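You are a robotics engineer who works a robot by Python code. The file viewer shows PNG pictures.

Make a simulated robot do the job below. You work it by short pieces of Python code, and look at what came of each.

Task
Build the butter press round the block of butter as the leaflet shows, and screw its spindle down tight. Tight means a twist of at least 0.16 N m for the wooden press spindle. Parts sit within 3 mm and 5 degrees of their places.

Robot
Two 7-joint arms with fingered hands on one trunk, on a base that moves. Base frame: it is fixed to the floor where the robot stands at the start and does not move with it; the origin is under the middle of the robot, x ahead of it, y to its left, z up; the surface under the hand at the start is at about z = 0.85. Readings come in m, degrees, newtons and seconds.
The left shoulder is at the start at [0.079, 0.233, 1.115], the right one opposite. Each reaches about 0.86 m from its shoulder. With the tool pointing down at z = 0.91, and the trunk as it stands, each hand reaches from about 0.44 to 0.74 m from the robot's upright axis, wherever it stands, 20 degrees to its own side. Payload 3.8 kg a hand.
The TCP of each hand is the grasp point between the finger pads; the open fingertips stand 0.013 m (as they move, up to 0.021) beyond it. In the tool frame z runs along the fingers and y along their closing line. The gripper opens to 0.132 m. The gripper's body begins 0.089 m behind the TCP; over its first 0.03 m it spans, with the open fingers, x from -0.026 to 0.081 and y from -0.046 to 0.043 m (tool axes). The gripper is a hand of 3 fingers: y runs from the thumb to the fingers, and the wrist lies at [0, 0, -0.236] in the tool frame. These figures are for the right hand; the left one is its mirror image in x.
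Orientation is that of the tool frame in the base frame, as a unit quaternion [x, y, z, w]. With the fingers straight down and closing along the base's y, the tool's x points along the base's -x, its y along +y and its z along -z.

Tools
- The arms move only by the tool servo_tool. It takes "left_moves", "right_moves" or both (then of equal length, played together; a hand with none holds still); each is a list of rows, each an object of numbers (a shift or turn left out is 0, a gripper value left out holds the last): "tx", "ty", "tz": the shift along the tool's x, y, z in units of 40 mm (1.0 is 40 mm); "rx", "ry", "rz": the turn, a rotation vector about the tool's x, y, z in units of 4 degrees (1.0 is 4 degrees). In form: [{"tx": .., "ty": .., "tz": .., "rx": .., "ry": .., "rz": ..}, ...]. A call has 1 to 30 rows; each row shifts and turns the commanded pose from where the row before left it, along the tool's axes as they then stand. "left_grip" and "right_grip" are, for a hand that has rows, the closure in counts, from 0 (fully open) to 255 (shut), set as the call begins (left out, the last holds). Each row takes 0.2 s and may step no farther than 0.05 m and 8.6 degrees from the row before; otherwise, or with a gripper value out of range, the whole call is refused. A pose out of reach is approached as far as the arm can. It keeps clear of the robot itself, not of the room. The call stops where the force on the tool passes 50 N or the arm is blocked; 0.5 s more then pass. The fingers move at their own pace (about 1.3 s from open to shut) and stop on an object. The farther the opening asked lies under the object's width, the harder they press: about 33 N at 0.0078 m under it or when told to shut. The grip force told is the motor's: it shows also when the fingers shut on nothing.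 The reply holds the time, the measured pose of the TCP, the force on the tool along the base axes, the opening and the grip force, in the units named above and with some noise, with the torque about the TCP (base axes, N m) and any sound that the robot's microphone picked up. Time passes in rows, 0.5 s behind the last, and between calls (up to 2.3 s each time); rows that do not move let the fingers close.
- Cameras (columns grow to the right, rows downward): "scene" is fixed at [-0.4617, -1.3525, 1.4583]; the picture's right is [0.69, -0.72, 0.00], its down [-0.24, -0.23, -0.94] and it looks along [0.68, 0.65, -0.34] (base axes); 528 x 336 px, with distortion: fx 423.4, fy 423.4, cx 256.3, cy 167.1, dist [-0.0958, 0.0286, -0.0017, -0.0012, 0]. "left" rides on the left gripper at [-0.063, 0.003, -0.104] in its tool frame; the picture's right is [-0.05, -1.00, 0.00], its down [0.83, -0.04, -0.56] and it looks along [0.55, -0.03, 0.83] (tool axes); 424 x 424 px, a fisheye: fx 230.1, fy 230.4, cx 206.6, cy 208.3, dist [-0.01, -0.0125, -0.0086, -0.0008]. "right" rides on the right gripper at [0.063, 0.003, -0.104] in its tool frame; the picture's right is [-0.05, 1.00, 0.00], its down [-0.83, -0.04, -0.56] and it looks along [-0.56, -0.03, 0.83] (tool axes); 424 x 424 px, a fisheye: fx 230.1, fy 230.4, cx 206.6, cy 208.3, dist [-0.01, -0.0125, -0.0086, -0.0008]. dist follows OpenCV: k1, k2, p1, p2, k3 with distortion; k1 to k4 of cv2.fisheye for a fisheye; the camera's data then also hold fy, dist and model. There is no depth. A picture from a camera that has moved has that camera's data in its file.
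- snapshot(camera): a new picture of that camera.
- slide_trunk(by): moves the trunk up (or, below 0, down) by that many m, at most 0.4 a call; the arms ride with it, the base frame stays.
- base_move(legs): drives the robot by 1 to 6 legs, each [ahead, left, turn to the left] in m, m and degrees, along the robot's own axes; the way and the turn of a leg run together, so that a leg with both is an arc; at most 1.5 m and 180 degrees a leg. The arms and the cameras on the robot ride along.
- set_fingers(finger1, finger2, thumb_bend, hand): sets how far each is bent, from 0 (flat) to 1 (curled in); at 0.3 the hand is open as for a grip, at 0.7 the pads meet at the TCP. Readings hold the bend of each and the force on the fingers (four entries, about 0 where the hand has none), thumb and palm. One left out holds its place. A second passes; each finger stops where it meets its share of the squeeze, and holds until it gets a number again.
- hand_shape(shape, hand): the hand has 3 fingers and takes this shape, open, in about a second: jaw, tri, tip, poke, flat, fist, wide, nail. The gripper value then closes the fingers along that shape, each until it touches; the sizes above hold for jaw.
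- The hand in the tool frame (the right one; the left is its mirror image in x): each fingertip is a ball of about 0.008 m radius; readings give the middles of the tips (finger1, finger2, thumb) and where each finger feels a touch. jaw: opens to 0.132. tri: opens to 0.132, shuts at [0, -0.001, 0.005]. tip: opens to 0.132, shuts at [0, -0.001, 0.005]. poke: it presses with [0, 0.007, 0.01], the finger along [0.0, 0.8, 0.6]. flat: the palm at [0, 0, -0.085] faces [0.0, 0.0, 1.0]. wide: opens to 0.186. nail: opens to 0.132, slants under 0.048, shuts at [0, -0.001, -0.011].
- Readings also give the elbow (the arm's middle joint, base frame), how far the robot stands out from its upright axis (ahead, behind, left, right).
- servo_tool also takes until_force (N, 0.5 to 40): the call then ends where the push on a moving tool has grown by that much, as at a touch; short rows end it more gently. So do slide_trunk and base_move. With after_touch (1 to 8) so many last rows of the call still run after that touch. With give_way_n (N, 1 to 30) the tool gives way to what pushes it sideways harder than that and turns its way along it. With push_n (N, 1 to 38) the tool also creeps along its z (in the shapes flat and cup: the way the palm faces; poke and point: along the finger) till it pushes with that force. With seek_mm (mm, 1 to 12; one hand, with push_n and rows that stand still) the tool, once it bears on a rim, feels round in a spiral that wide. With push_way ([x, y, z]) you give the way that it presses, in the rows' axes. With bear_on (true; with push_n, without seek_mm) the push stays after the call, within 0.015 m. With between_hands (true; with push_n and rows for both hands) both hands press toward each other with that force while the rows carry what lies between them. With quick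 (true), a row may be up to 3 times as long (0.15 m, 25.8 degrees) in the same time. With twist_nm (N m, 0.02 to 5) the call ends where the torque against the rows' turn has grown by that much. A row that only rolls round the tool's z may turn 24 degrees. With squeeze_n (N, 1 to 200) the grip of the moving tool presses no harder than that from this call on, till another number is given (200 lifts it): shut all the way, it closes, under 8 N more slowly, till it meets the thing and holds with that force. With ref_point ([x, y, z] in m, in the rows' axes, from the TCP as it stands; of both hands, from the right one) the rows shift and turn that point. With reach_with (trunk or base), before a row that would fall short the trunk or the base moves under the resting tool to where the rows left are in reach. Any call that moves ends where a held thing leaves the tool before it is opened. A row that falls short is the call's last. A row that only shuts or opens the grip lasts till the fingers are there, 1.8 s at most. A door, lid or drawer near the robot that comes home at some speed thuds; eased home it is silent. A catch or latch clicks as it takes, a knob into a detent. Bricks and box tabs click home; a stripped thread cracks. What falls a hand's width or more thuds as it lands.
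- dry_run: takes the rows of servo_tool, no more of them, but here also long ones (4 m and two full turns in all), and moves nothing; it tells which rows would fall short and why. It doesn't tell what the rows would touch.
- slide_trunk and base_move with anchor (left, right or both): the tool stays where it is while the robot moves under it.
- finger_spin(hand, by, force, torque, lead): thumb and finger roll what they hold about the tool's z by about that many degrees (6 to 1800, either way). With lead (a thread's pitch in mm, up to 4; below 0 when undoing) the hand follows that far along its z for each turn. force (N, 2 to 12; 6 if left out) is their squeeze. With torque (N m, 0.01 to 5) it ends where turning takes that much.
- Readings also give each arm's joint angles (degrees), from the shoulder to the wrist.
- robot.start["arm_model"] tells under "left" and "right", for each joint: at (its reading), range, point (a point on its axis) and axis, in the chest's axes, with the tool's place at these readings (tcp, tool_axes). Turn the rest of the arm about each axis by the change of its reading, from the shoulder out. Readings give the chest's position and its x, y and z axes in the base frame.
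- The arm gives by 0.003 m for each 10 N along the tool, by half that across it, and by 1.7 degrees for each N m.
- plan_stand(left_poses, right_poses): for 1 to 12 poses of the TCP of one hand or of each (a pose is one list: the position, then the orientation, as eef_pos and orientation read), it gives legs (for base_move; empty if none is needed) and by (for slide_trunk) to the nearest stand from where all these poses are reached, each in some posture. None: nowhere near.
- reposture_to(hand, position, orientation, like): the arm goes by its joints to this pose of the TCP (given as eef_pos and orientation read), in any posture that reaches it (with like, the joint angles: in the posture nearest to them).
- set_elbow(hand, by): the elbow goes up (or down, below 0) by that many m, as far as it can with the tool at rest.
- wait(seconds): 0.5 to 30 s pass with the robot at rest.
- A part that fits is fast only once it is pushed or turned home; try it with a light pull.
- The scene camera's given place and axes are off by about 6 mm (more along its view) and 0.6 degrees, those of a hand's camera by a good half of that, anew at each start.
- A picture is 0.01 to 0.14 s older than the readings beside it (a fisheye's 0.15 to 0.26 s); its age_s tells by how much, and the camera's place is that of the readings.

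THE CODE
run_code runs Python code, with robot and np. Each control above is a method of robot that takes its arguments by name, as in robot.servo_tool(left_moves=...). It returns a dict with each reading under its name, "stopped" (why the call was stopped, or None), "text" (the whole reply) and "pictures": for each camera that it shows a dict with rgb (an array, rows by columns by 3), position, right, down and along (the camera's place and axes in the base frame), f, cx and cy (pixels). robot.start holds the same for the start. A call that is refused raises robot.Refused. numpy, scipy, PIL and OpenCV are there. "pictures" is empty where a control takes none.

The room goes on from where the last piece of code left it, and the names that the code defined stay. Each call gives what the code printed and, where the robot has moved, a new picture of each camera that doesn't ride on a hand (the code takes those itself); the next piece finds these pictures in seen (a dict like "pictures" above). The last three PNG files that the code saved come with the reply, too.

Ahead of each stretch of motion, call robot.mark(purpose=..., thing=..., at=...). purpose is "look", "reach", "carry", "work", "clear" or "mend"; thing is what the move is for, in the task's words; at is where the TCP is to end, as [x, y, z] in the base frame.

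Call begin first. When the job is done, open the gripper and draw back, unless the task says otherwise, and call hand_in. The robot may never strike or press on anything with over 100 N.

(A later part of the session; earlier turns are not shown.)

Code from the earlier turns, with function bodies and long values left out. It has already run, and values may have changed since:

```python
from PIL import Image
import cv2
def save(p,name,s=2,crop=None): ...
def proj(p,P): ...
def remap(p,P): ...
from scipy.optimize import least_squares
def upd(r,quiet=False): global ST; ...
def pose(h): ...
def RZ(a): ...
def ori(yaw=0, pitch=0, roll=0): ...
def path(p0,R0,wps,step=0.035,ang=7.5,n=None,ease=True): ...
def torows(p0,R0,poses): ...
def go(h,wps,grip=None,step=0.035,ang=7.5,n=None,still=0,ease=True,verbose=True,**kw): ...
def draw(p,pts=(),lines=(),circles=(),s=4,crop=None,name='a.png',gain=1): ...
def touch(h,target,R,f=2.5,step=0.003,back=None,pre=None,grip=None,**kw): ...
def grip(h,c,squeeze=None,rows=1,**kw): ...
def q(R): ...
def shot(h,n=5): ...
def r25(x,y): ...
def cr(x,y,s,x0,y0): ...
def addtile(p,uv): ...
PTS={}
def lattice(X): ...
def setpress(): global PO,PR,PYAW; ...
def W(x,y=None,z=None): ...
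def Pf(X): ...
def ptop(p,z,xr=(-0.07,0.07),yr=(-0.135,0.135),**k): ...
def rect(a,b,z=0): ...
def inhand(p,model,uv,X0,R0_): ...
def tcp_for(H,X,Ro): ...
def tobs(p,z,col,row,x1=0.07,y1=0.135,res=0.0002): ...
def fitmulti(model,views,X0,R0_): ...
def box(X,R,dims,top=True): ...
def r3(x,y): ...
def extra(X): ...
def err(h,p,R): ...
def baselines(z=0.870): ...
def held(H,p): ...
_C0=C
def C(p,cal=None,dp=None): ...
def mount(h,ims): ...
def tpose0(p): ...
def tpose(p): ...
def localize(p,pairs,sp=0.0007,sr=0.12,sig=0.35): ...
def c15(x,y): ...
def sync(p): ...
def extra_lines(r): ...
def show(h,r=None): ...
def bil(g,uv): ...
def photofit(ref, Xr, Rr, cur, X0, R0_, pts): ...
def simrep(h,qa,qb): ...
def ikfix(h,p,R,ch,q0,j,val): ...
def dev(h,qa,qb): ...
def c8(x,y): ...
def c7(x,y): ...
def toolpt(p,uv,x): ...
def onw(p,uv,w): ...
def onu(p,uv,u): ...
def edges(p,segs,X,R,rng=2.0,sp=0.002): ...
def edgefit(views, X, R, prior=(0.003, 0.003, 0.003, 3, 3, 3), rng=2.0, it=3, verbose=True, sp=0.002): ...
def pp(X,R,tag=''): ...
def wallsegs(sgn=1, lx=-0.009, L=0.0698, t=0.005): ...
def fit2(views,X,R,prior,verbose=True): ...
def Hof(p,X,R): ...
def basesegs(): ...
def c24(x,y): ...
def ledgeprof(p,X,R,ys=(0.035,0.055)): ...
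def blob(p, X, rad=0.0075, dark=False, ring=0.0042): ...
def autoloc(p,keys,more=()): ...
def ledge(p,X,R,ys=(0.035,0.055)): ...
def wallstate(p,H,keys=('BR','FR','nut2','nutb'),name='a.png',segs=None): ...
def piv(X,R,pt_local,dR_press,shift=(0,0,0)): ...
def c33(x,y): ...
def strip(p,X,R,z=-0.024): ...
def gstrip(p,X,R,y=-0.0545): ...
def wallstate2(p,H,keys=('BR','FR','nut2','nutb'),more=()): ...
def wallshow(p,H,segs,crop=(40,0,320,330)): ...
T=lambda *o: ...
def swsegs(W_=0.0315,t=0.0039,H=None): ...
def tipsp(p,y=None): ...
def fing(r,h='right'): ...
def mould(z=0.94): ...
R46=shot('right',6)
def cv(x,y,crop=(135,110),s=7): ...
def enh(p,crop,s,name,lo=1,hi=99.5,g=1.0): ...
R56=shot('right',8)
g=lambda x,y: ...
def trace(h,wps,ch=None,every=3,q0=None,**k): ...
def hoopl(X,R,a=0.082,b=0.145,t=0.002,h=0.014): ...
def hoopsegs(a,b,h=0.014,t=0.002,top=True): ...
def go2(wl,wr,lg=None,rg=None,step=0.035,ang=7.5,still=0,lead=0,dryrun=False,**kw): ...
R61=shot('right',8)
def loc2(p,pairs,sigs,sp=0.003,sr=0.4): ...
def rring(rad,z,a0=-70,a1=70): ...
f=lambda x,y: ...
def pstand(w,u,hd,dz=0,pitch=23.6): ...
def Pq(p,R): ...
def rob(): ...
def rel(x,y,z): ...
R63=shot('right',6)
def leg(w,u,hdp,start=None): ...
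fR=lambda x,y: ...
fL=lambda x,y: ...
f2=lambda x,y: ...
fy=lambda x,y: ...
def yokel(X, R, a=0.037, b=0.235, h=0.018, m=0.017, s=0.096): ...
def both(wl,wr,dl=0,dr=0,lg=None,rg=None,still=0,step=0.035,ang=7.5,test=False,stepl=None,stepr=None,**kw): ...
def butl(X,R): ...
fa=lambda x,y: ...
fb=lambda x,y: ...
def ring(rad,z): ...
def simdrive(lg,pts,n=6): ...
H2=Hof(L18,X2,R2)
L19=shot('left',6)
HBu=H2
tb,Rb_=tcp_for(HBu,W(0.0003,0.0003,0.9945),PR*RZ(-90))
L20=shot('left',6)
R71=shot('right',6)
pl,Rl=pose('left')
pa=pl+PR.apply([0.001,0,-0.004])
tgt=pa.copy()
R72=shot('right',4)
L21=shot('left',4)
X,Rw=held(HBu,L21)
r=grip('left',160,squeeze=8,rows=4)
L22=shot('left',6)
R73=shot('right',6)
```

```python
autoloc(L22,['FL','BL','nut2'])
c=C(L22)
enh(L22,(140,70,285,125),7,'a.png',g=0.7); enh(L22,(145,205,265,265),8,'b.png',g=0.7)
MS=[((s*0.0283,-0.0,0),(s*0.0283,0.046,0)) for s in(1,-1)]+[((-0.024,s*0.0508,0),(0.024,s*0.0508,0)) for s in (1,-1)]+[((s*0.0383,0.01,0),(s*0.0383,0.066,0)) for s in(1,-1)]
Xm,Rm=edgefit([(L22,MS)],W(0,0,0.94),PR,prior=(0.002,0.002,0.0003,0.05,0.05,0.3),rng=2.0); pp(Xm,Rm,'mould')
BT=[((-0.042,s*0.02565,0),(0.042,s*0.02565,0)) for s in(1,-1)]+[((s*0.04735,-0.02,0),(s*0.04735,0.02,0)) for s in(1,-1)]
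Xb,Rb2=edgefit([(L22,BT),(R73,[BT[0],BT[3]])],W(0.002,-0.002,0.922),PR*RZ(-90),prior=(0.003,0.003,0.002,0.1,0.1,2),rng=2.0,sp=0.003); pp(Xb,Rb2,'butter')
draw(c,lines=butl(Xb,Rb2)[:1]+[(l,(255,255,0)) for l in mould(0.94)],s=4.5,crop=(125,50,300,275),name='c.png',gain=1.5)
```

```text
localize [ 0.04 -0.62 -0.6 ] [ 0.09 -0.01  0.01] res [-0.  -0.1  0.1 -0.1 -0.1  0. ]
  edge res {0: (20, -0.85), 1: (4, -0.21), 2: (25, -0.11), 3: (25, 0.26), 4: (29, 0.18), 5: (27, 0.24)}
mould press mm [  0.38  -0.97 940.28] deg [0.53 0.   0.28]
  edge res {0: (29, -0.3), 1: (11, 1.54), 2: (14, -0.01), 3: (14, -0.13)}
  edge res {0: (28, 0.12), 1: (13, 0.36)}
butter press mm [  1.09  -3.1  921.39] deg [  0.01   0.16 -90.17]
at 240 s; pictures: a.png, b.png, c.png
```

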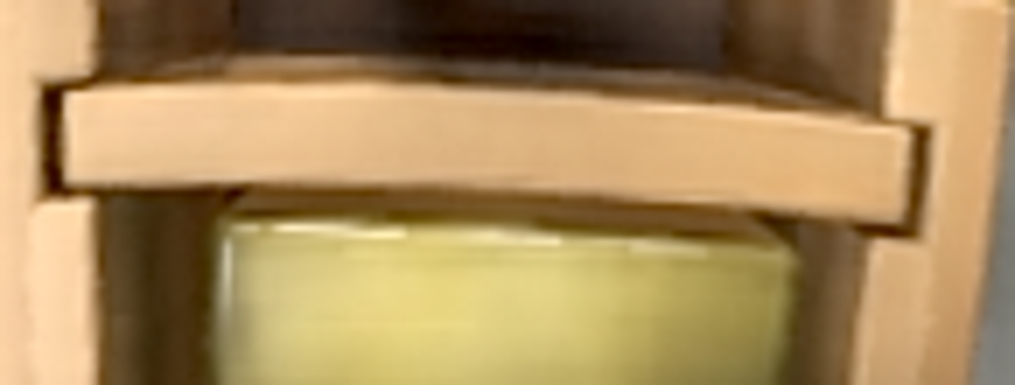

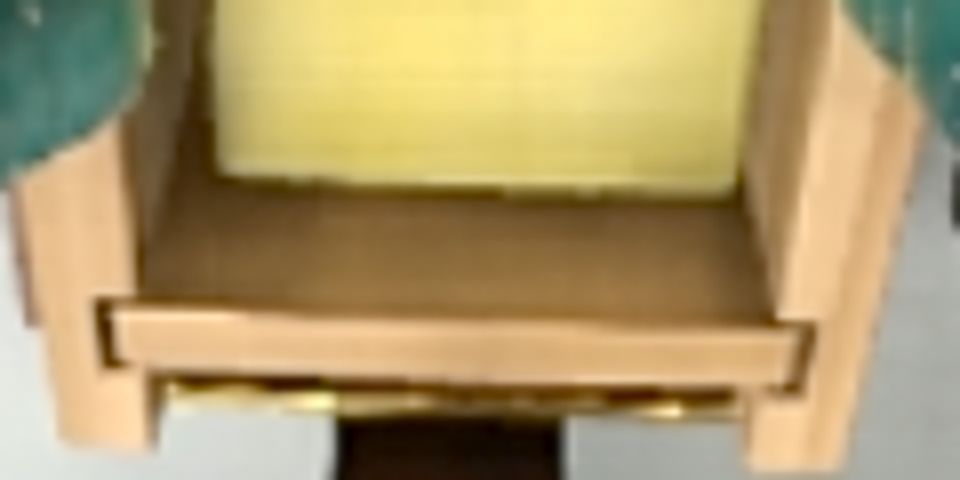

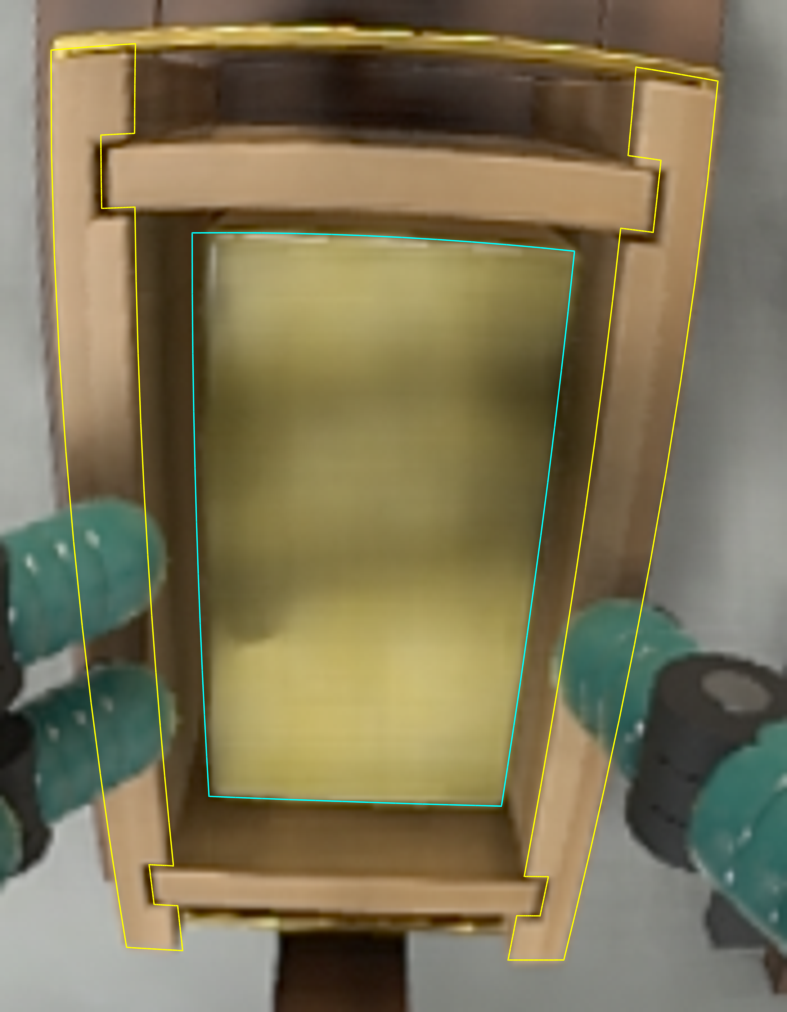

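```python
L23=shot('left',16); L23['name']='L23'; R74=shot('right',16); R74['name']='R74'
autoloc(R74,['FR','FL','BR','nutb','nut2']); autoloc(L23,['FL','BL','nut2'])
for k in ['FR','FL','BR','BL','nutb','nut2','bar']: print(k,np.round(proj(C(L23),PTS[k])),np.round(proj(C(R74),PTS[k])))
```

```text
localize [-0.24  0.04  0.25] [-0.07 -0.07 -0.06] res [ 0.2  0.1 -0.8 -0.1 -0.1  0.1 -0.  -0.3  0.2  0.2]
localize [ 0.04 -0.62 -0.6 ] [ 0.09 -0.01  0.01] res [-0.  -0.1  0.1 -0.1 -0.1  0. ]
FR [156. 238.] [262.  79.]
FL [147.  23.] [387.  79.]
BR [245. 240.] [270. 145.]
BL [273.  29.] [384. 133.]
nutb [110. 208.] [281.  41.]
nut2 [321. 110.] [352. 161.]
bar [302. 230.] [285. 178.]
at 240 s; pictures: none, as the robot has not moved
```

```python
def postl(s,uc=0.0965,pw=0.012,tw=0.008,zs=0.978,zt=1.014):
    return [(l,(0,255,255)) for l in box(W(0,s*uc,zt),PR,(2*tw,2*tw,zt-zs))]+[(box(W(0,s*uc,zs),PR,(2*pw,2*pw,0.1))[0],(255,255,0))]
def tile(items,name,s=8,sz=(62,62),lines=None,gain=1.7,cols=2):
    ims=[]
    for p,X in items:
        c=C(p); uv=proj(c,X); x0=int(round(uv[0]-sz[0]/2)); y0=int(round(uv[1]-sz[1]/2))
        x0=min(max(x0,0),p['rgb'].shape[1]-sz[0]); y0=min(max(y0,0),p['rgb'].shape[0]-sz[1])
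        draw(c,lines=lines or [],s=s,crop=(x0,y0,x0+sz[0],y0+sz[1]),name='t.png',gain=gain); ims.append(np.array(Image.open('t.png'))); print(p.get('name'),(x0,y0))
    while len(ims)%cols: ims.append(np.zeros_like(ims[0]))
    Image.fromarray(np.vstack([np.hstack(ims[i:i+cols]) for i in range(0,len(ims),cols)])).save(name)
    import os; os.remove('t.png')
autoloc(R63,['BL','BR','FL','nut2','bar'])
PL_=postl(1)+postl(-1)
TR=W(0,-0.0965,0.997); TL=W(0,0.0965,0.997)
tile([(R74,TR),(R63,TR),(R61,TR),(L23,TR)],'a.png',lines=PL_)
tile([(R74,TR),(R63,TR),(R61,TR),(L23,TR)],'b.png')
tile([(R63,TL),(L19,TL),(R46,TL),(R56,TR)],'c.png')
```

```text
localize [ 0.06 -0.2   0.4 ] [ 0.   -0.01  0.05] res [-0.3  0.5 -0.  -0.   0.  -0.1  0.  -0.2  0.3 -0.1]
R74 (278, 126)
R63 (58, 0)
R61 (224, 254)
L23 (169, 313)
R74 (278, 126)
R63 (58, 0)
R61 (224, 254)
L23 (169, 313)
R63 (288, 11)
L19 (0, 103)
R46 (186, 205)
R56 (187, 205)
at 240 s; pictures: a.png, b.png, c.png
```

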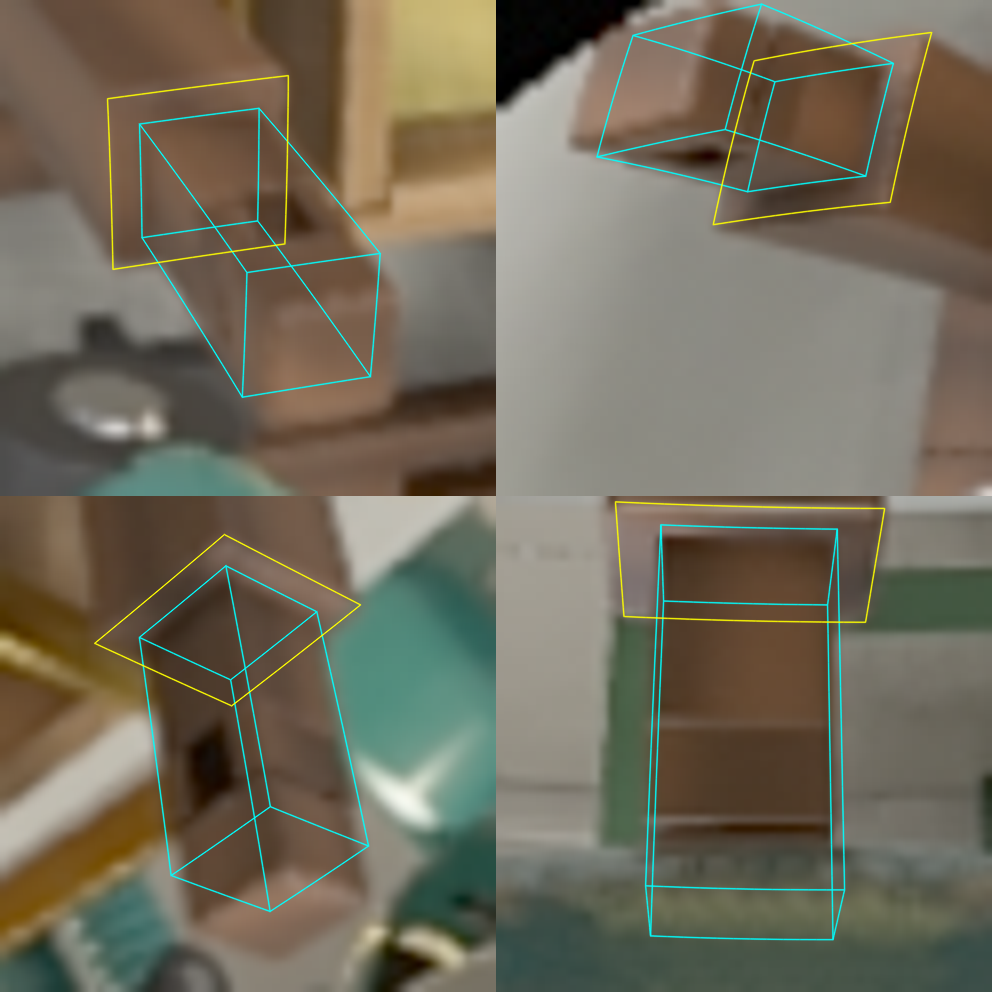

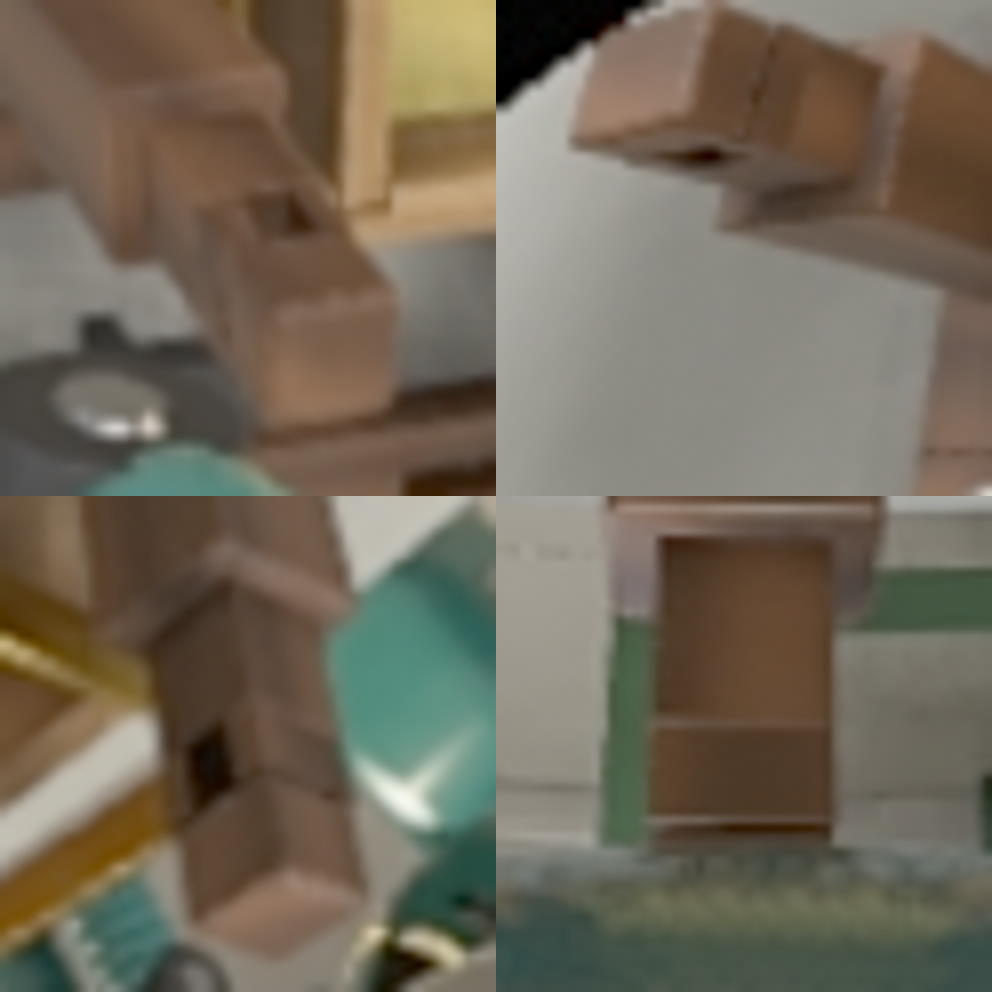

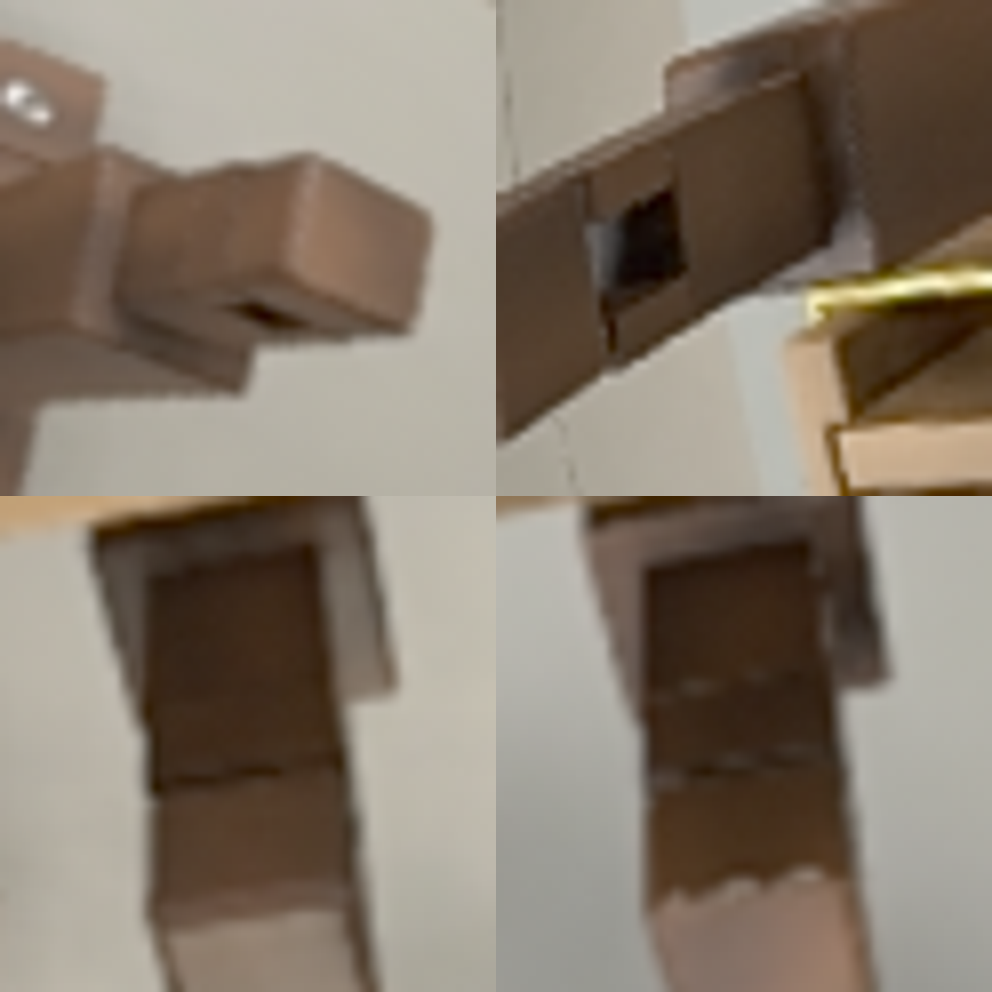

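```python
def T8(o,off=(0,0)): return lambda x,y: cr(x-off[0],y-off[1],8,*o)
a74=T8((278,126)); a63=T8((58,0),(496,0)); a61=T8((224,254),(0,496)); b63=T8((288,11)); b19=T8((0,103),(496,0)); a23=T8((169,313),(496,496)); c46=T8((186,205),(0,496)); c56=T8((187,205),(496,496))
# (picture, side, kind, sw(front -1/back +1), so(inner -1/outer +1), uv)
TO=[(R74,-1,'s',-1,1,a74(105,100)),(R74,-1,'s',-1,-1,a74(285,75)),(R74,-1,'s',1,1,a74(112,265)),(R74,-1,'b',-1,1,a74(143,125)),(R74,-1,'b',-1,-1,a74(262,110)),
(R74,-1,'t',-1,1,a74(268,308)),(R74,-1,'t',-1,-1,a74(400,290)),(R74,-1,'t',1,-1,a74(390,412)),(R74,-1,'t',1,1,a74(263,433)),
(R74,-1,'h0',-1,1,a74(228,200)),(R74,-1,'h0',-1,-1,a74(285,192)),(R74,-1,'h1',-1,-1,a74(318,232)),(R74,-1,'h1',-1,1,a74(258,240)),
(R63,-1,'t',-1,1,a63(605,35)),(R63,-1,'t',-1,-1,a63(722,5)),(R63,-1,'t',1,-1,a63(690,125)),(R63,-1,'t',1,1,a63(570,147)),(R63,-1,'s',-1,-1,a63(920,33)),(R63,-1,'s',1,-1,a63(885,208)),(R63,-1,'s',1,1,a63(718,228)),
(R61,-1,'t',1,1,a61(290,872)),(R61,-1,'t',1,-1,a61(185,920)),(R61,-1,'t',-1,1,a61(368,900)),(R61,-1,'t',-1,-1,a61(272,958)),(R61,-1,'s',1,1,a61(224,540)),(R61,-1,'s',1,-1,a61(95,640)),(R61,-1,'s',-1,1,a61(358,603)),
(R61,-1,'h0',1,-1,a61(183,760)),(R61,-1,'h0',1,1,a61(222,722)),(R61,-1,'h1',1,1,a61(240,775)),(R61,-1,'h1',1,-1,a61(195,812)),
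(R63,1,'t',-1,-1,b63(312,152)),(R63,1,'t',-1,1,b63(435,213)),(R63,1,'t',1,1,b63(412,333)),(R63,1,'t',1,-1,b63(285,270)),(R63,1,'s',-1,-1,b63(100,145)),(R63,1,'s',1,-1,b63(75,330)),(R63,1,'s',1,1,b63(243,393)),
(R63,1,'h0',1,-1,b63(220,303)),(R63,1,'h1',1,-1,b63(272,305)),(R63,1,'h1',1,1,b63(318,327)),(R63,1,'h0',1,1,b63(265,328)),
(L19,1,'h0',1,1,b19(676,183)),(L19,1,'h0',1,-1,b19(688,275)),(L19,1,'h1',1,-1,b19(605,312)),(L19,1,'h1',1,1,b19(592,222)),(L19,1,'b',1,1,b19(806,70)),(L19,1,'b',1,-1,b19(832,240)),
(L23,-1,'b',-1,-1,a23(658,535)),(L23,-1,'b',1,-1,a23(835,540)),(L23,-1,'s',-1,1,a23(616,617)),(L23,-1,'s',1,1,a23(868,620)),(L23,-1,'hh0',-1,-1,a23(654,722)),(L23,-1,'hh0',1,-1,a23(832,725)),(L23,-1,'hh1',-1,-1,a23(650,820)),(L23,-1,'hh1',1,-1,a23(832,822)),
(R46,1,'b',1,-1,c46(148,577)),(R46,1,'b',-1,-1,c46(318,542)),(R46,1,'hh1',1,-1,c46(152,793)),(R46,1,'hh1',-1,-1,c46(343,762)),(R46,1,'s',-1,1,c46(398,690)),
(R56,-1,'b',-1,-1,c56(643,572)),(R56,-1,'b',1,-1,c56(812,540)),(R56,-1,'hh1',-1,-1,c56(648,783)),(R56,-1,'hh1',1,-1,c56(838,750)),(R56,-1,'s',1,1,c56(892,683))]
pics=[R74,R63,R61,L19,L23,R46,R56]
keys={'R74':['FR','FL','BR','nutb','nut2'],'R63':['BL','BR','FL','nut2','bar'],'R61':['BR','FR','BL','nut2','nutb','bar'],'L19':['BL','FL','BR'],'L23':['FL','BL','nut2'],'R46':['BR','nut2','nutb','bar'],'R56':['FL','nut2','nutb','bar']}
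FO={p['name']:[(PTS[k],blob(p,PTS[k],dark=k.startswith('nut') or k=='bar',ring=0.0026 if k.startswith('nut') or k=='bar' else 0.0042)) for k in keys[p['name']]] for p in pics}
def tpt(g,s,kind,sw,so):
    uc,tw,pw,zs,zt,z0,z1,hw,w0,u0=g
    r={'s':(pw,pw,zs),'b':(tw,tw,zs),'t':(tw,tw,zt),'h0':(tw,hw,z0),'h1':(tw,hw,z1),'hh0':(tw,tw,z0),'hh1':(tw,tw,z1)}[kind]
    return W(w0+sw*r[0],u0+s*(uc+so*r[1]),r[2])
def fT(x,raw=False):
    g=x[:10]; out=[]; D={}
    for j,p in enumerate(pics):
        d=x[10+6*j:16+6*j]; c=_C0(p,None,d)
        o=[t for t in TO if t[0] is p]
        e=proj(c,np.array([tpt(g,*t[1:5]) for t in o]))-np.array([t[5] for t in o]); e2=proj(c,np.array([a for a,b in FO[p['name']]]))-np.array([b for a,b in FO[p['name']]])
        D[p['name']]=(np.round(e,1).tolist(),np.round(e2,1).tolist())
        out+=[e.ravel()/0.6,e2.ravel()/0.35,d/np.r_[[0.0008]*3,[np.radians(0.15)]*3]]
    return D if raw else np.concatenate(out)
x0=np.r_[0.0965,0.008,0.012,0.978,1.019,0.998,1.006,0.004,0,0,np.zeros(6*len(pics))]
o=least_squares(fT,x0,x_scale=0.001,loss='soft_l1'); TG=o.x[:10]
sd=np.sqrt(np.diag(np.linalg.pinv(o.jac.T@o.jac)))[:10]
print(dict(zip('uc tw pw zs zt z0 z1 hw w0 u0'.split(),zip(np.round(TG*1e3,2),np.round(sd*1e3,2)))))
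for j,p in enumerate(pics): p['dp']=o.x[10+6*j:16+6*j]; print(p['name'],np.round(p['dp'][:3]*1e3,2),np.round(np.degrees(p['dp'][3:]),2))
for k,v in fT(o.x,True).items(): print(k,v)
```

```text
{'uc': (np.float64(96.88), np.float64(0.2)), 'tw': (np.float64(7.48), np.float64(0.08)), 'pw': (np.float64(11.88), np.float64(0.14)), 'zs': (np.float64(978.27), np.float64(0.34)), 'zt': (np.float64(1021.03), np.float64(0.38)), 'z0': (np.float64(998.04), np.float64(0.39)), 'z1': (np.float64(1007.63), np.float64(0.31)), 'hw': (np.float64(3.53), np.float64(0.15)), 'w0': (np.float64(0.06), np.float64(0.19)), 'u0': (np.float64(0.08), np.float64(0.19))}
R74 [-0.17  0.23  0.22] [-0.08 -0.07 -0.09]
R63 [-0.16 -0.3   0.07] [-0.02 -0.05  0.13]
R61 [0.28 0.97 1.2 ] [-0.12  0.18 -0.04]
L19 [-0.72  0.29 -0.41] [-0.09  0.06 -0.23]
L23 [ 0.32 -0.57 -0.6 ] [ 0.09 -0.03 -0.04]
R46 [-0.08 -0.16  0.45] [-0.    0.01  0.05]
R56 [-0.21 -0.21  0.52] [-0.07  0.01 -0.07]
R74 ([[0.1, -0.1], [0.0, 0.2], [-0.1, 0.4], [-0.2, 0.3], [-1.1, 0.3], [0.5, 0.2], [-0.1, 0.1], [-0.3, -0.5], [0.3, -0.6], [0.1, -0.1], [0.0, -0.1], [-0.1, 0.1], [0.2, 0.1]], [[0.1, 0.1], [-0.8, -0.0], [-0.1, -0.0], [-0.0, -0.4], [0.2, 0.1]])
R63 ([[-0.4, -0.3], [0.2, -0.6], [-0.3, -0.6], [-0.4, 0.2], [0.9, 0.3], [0.2, -0.5], [-0.8, -0.2], [-0.8, -0.3], [-0.0, 0.3], [0.2, 0.8], [-0.2, 0.8], [0.6, 0.3], [-0.7, -1.1], [1.1, 0.0], [-0.4, 0.1], [-1.9, -0.8], [-0.3, -0.1], [1.1, 0.1]], [[-0.2, 0.4], [0.1, 0.1], [0.0, -0.0], [0.1, -0.2], [0.5, 0.1]])
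R61 ([[-1.4, -1.0], [-0.2, 0.9], [0.5, -0.2], [0.7, 0.1], [-0.0, -0.4], [-0.0, 0.5], [0.1, 0.4], [0.2, -1.6], [0.4, -0.8], [-0.4, 0.9], [-0.1, 0.1]], [[-0.2, 0.4], [-0.1, 0.4], [0.6, -0.6], [0.1, 0.3], [-0.1, -0.1], [0.0, -0.2]])
L19 ([[-0.9, -0.0], [-0.7, -0.8], [0.2, 0.1], [-0.1, 0.2], [0.3, 0.1], [-0.2, -0.5]], [[-0.0, 0.1], [0.1, 0.8], [0.3, -0.1]])
L23 ([[0.7, -0.5], [-0.8, -0.6], [0.8, 0.2], [-0.8, 0.6], [0.2, -0.0], [-0.1, 0.1], [0.2, 0.1], [0.1, 0.3]], [[0.0, -0.2], [0.0, -0.1], [-0.2, 0.1]])
R46 ([[0.6, -0.6], [-0.2, 0.2], [-0.1, -0.3], [-0.0, -0.3], [-0.5, 1.4]], [[-0.2, -0.1], [0.2, 0.0], [0.2, 0.2], [-0.0, 0.1]])
R56 ([[0.6, -1.1], [-0.0, -0.6], [-0.1, -0.1], [0.1, 0.1], [-0.4, 1.2]], [[-0.1, 0.1], [-0.1, 0.1], [0.0, 0.0], [0.2, 0.0]])
at 240 s; pictures: none, as the robot has not moved
```

```python
def topv(p,z,wr=(-0.045,0.045),ur=(-0.075,0.075),res=0.00015,gain=1.6,marks=None):
    ws=np.arange(wr[1],wr[0],-res); us=np.arange(ur[1],ur[0],-res); A,B=np.meshgrid(ws,us,indexing='ij')
    P=W(np.stack([A,B,np.full_like(A,z)],-1).reshape(-1,3)).reshape(A.shape+(3,))
    im=remap(C(p),P); im=np.ascontiguousarray((255*(np.clip(im,0,255)/255.)**(1/gain)).astype(np.uint8))
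    ov=im.copy()
    if marks:
        for w_ in marks[0]: r_=int(round((wr[1]-w_)/res)); cv2.line(ov,(0,r_),(im.shape[1],r_),(0,255,255),1)
        for u_ in marks[1]: c_=int(round((ur[1]-u_)/res)); cv2.line(ov,(c_,0),(c_,im.shape[0]),(0,255,255),1)
    return cv2.addWeighted(im,0.5,ov,0.5,0)
mk_=([-0.026,0.026],[-0.048,0.048])
Image.fromarray(np.vstack([topv(L23,0.921,marks=mk_),topv(R74,0.921,marks=mk_)])).save('a.png')
mk_=([-0.0383,-0.0283,0.0283,0.0383],[-0.07,-0.0585,-0.0505,0.0505,0.0585,0.07])
Image.fromarray(np.vstack([topv(L23,0.94,marks=mk_),topv(R74,0.94,marks=mk_)])).save('b.png')
```

```text
at 240 s; pictures: a.png, b.png
```

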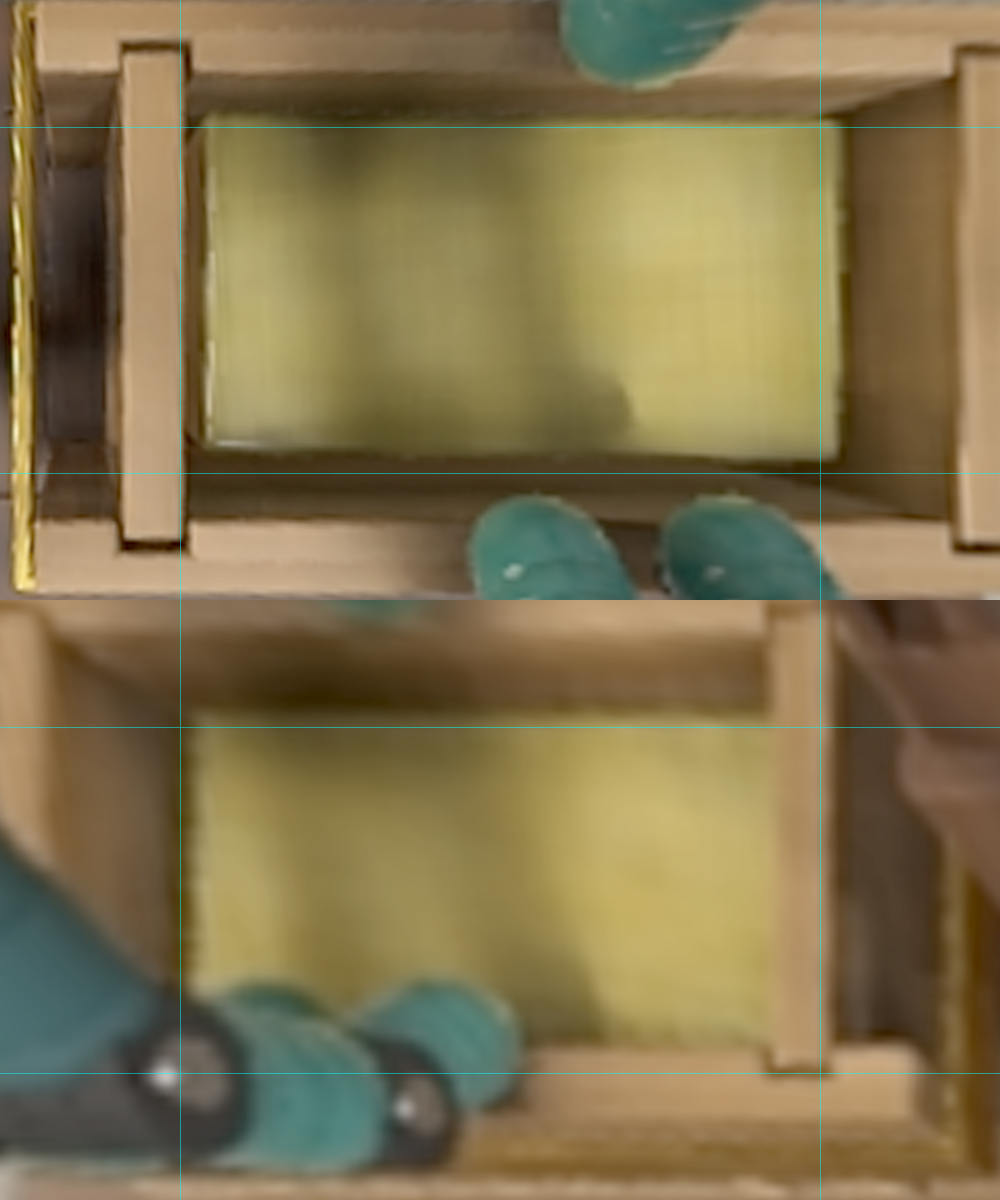

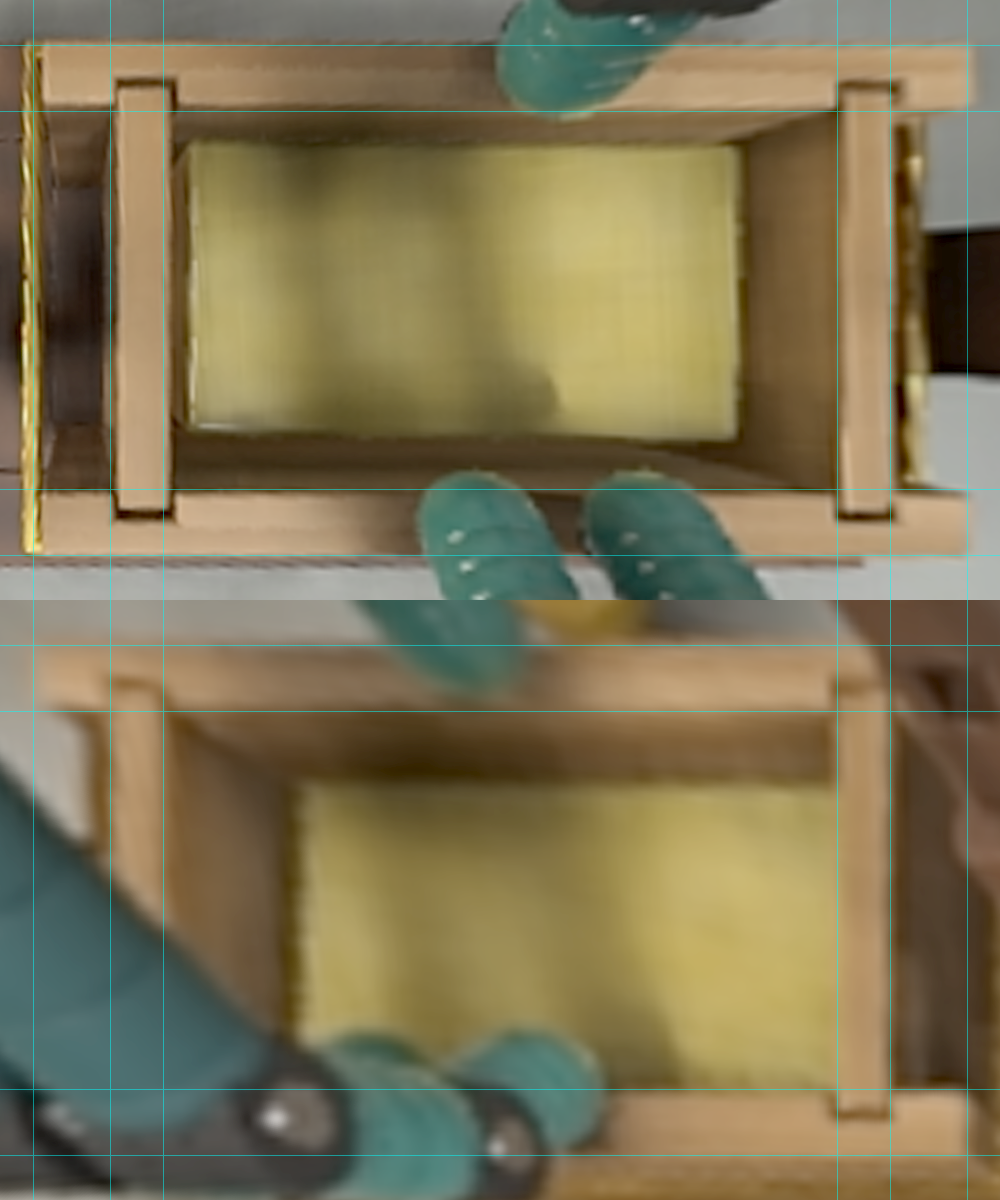

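```python
sync(L23); pl,Rl=pose('left')
Rq=PR*ori(90); tq=W(0.0,-0.014,0.9397)+Rq.apply([0,0.0004,0])
robot.mark(purpose='mend',thing='butter',at=[float(v) for v in tq])
rows=[{'tx':0.0}]*2+torows(pl,Rl,path(pl,Rl,[(tq+[0,0,0.012],Rq),(tq,Rq)],step=0.008))+[{'tx':0.0}]*2
r=upd(robot.servo_tool(left_moves=rows,left_grip=72,squeeze_n=4)); show('left',r); err('left',tq,Rq)
L24=shot('left',6); L24['name']='L24'; autoloc(L24,['FL','BL','nut2']); print([np.round(Pf(t)*1e3,1) for t in tipsp(L24)])
```

```text
left t 242.8 stop None p [ 0.4001 -0.6032  0.9387] q [-0.6564  0.7544  0.001   0.002 ] F [-0.3, 0.4, 0.4] M [-0.02, -0.02, 0.03] open 0.0913 gf 0.0 J [134.3, 17.5, -91.5, 70.9, -66.1, 80.5, 98.4]
  err mm (press axes) [ 0.3  1.2 -1. ] deg [ 0.25 -0.06 -0.03]
localize [ 0.43 -0.56 -0.15] [0.04 0.01 0.03] res [ 0.1 -0.1 -0.   0.1  0.  -0.1]
[array([-55.5,  -0.7, 934.2]), array([-55.4, -25.2, 934. ]), array([ 55.7, -13. , 935.3])]
at 243 s; pictures: scene
```

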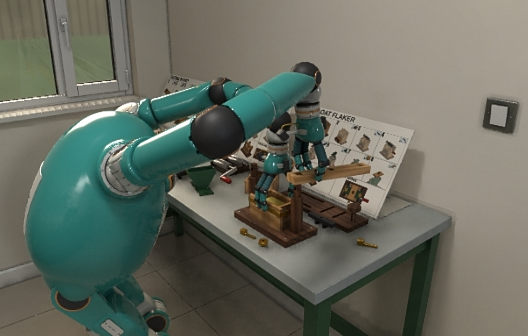

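```python
r=grip('left',125,squeeze=5); print(r.get('left_touch'))
sync(L24); pl,Rl=pose('left')
r=go('left',[(pl+PR.apply([-0.003,0.002,0]),Rl)],n=4,ease=False,still=3); print(r['left_mean force'],r['left_finger forces'])
L25=shot('left',10); L25['name']='L25'; autoloc(L25,['FL','BL','nut2']); print(np.round(Pf(tpose(L25)[0])*1e3,1))
R75=shot('right',8); R75['name']='R75'; R75['dp']=R74['dp']
mk1=([-0.025,0.025],[-0.047,0.047]); mk2=([-0.0383,-0.0283,0.0283,0.0383],[-0.07,-0.0585,-0.0505,0.0505,0.0585,0.07])
Image.fromarray(np.vstack([topv(L25,0.9225,marks=mk1),topv(L25,0.94,marks=mk2)])).save('a.png')
save(R75,'b.png',s=7,crop=(285,70,424,200))
```

```text
left t 243.9 stop None p [ 0.4001 -0.6032  0.9391] q [-0.6569  0.7539  0.      0.003 ] F [-0.7, 0.8, 1.3] M [0.02, -0.05, -0.04] open 0.08 gf 5.3 J [134.3, 17.6, -91.4, 70.9, -66.0, 80.5, 98.4]
  tips [[-0.0117, 0.048, 0.0047], [0.0118, 0.0476, 0.0048], [-0.0001, -0.0479, 0.0038]] ff [1.7, 1.3, 0.1, 0.0, 3.4, 0.0]
[[-0.0113, 0.0427, 0.0071], [0.012, 0.0419, 0.0066], [0.0001, -0.0407, 0.0076]]
left t 245.6 stop None p [ 0.3986 -0.6022  0.9392] q [-0.6559  0.7549 -0.002   0.003 ] F [0.4, -1.8, 3.2] M [-0.03, -0.08, 0.01] open 0.0784 gf 4.3 J [134.4, 17.7, -91.4, 71.5, -66.1, 80.3, 98.8]
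[0.95, -1.68, 2.6] [1.6, 1.7, 0.0, 0.1, 5.1, 0.0]
localize [ 0.33 -0.24  0.36] [ 0.01 -0.01  0.03] res [ 0.  -0.   0.1  0.2 -0.2 -0.1]
[ -1.6 -12.3 939.5]
at 246 s; pictures: scene, a.png, b.png
```

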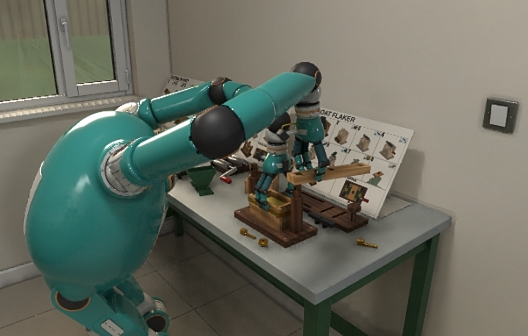

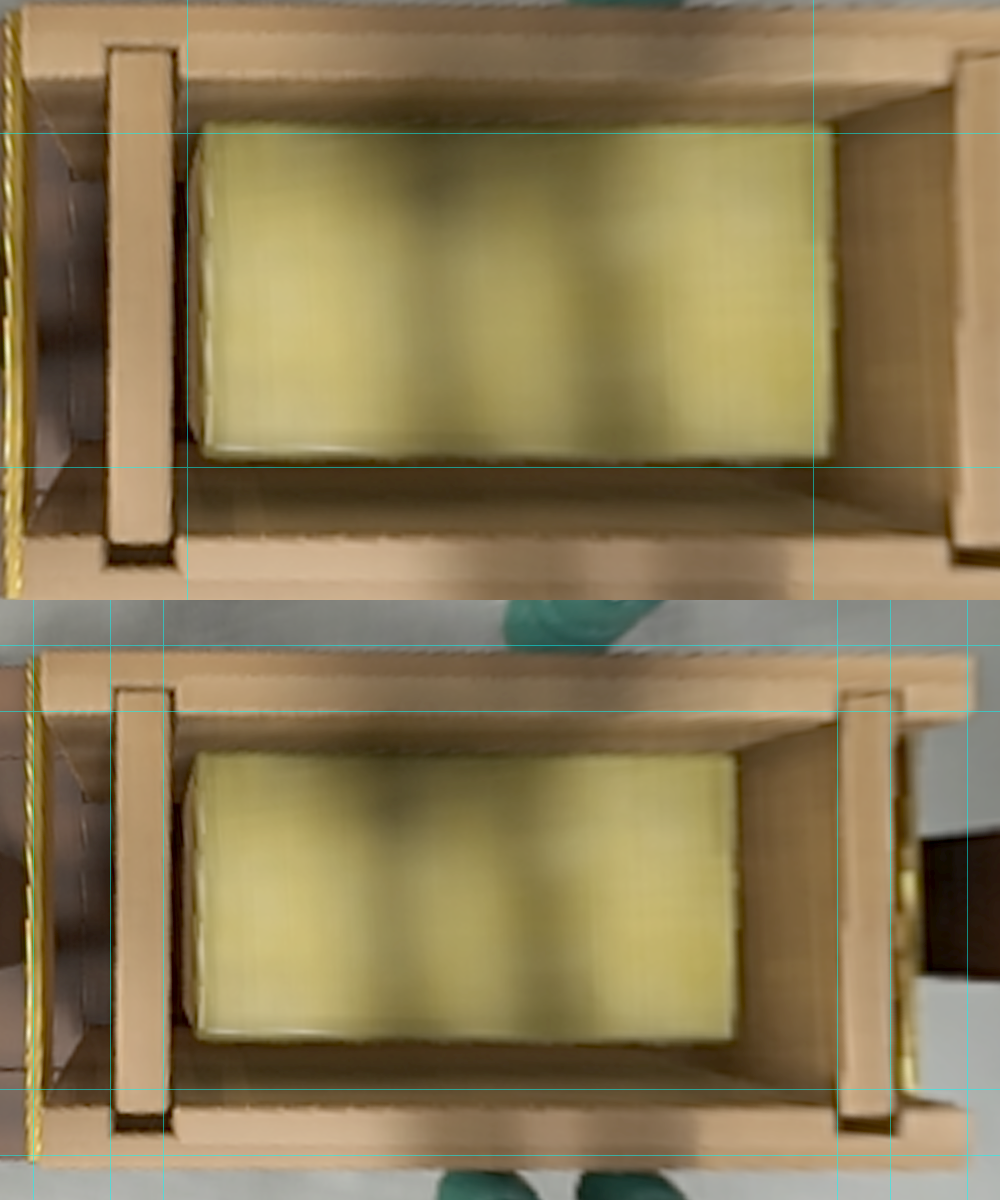

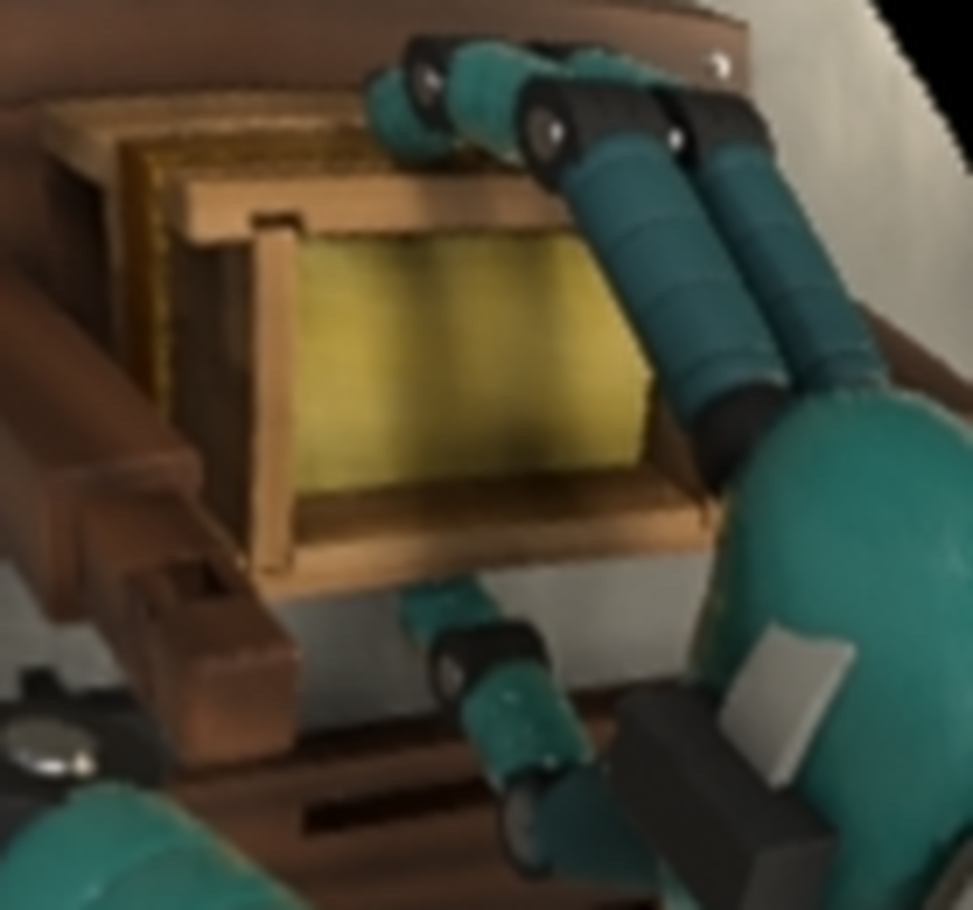

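```python
pl,Rl=pose('left')
r=go('left',[(pl+PR.apply([0,0.0003,0.0016]),Rl),(pl+PR.apply([-0.0008,0.002,0.0016]),Rl)],n=5,ease=False,still=3); print(r['left_mean force'],r['left_finger forces'],r.get('left_touch'))
L26=shot('left',10); L26['name']='L26'; autoloc(L26,['FL','BL','nut2']); print(np.round(Pf(tpose(L26)[0])*1e3,1))
R76=shot('right',8); R76['name']='R76'; R76['dp']=R74['dp']
Image.fromarray(np.vstack([topv(L26,0.9225,marks=mk1),topv(L26,0.94,marks=mk2)])).save('a.png')
save(R76,'b.png',s=7,crop=(285,70,424,200))
```

```text
left t 247.3 stop None p [ 0.3986 -0.5994  0.9409] q [-0.6559  0.7549 -0.001   0.002 ] F [0.5, -1.8, 1.7] M [-0.03, -0.06, -0.04] open 0.0775 gf 4.9 J [134.5, 18.2, -91.4, 72.3, -66.1, 80.3, 99.2]
[1.52, -1.81, 1.95] [1.1, 1.3, 0.0, 0.1, 4.1, 0.0] [[-0.0119, 0.0407, 0.0088], [0.0121, 0.0411, 0.0095], [0.0, -0.0411, 0.0081]]
localize [ 0.01  0.31 -0.4 ] [ 0.01 -0.02  0.04] res [-0.1 -0.1  0.1 -0.  -0.   0.1]
[ -3.4 -10.1 940.7]
at 247 s; pictures: scene, a.png, b.png
```

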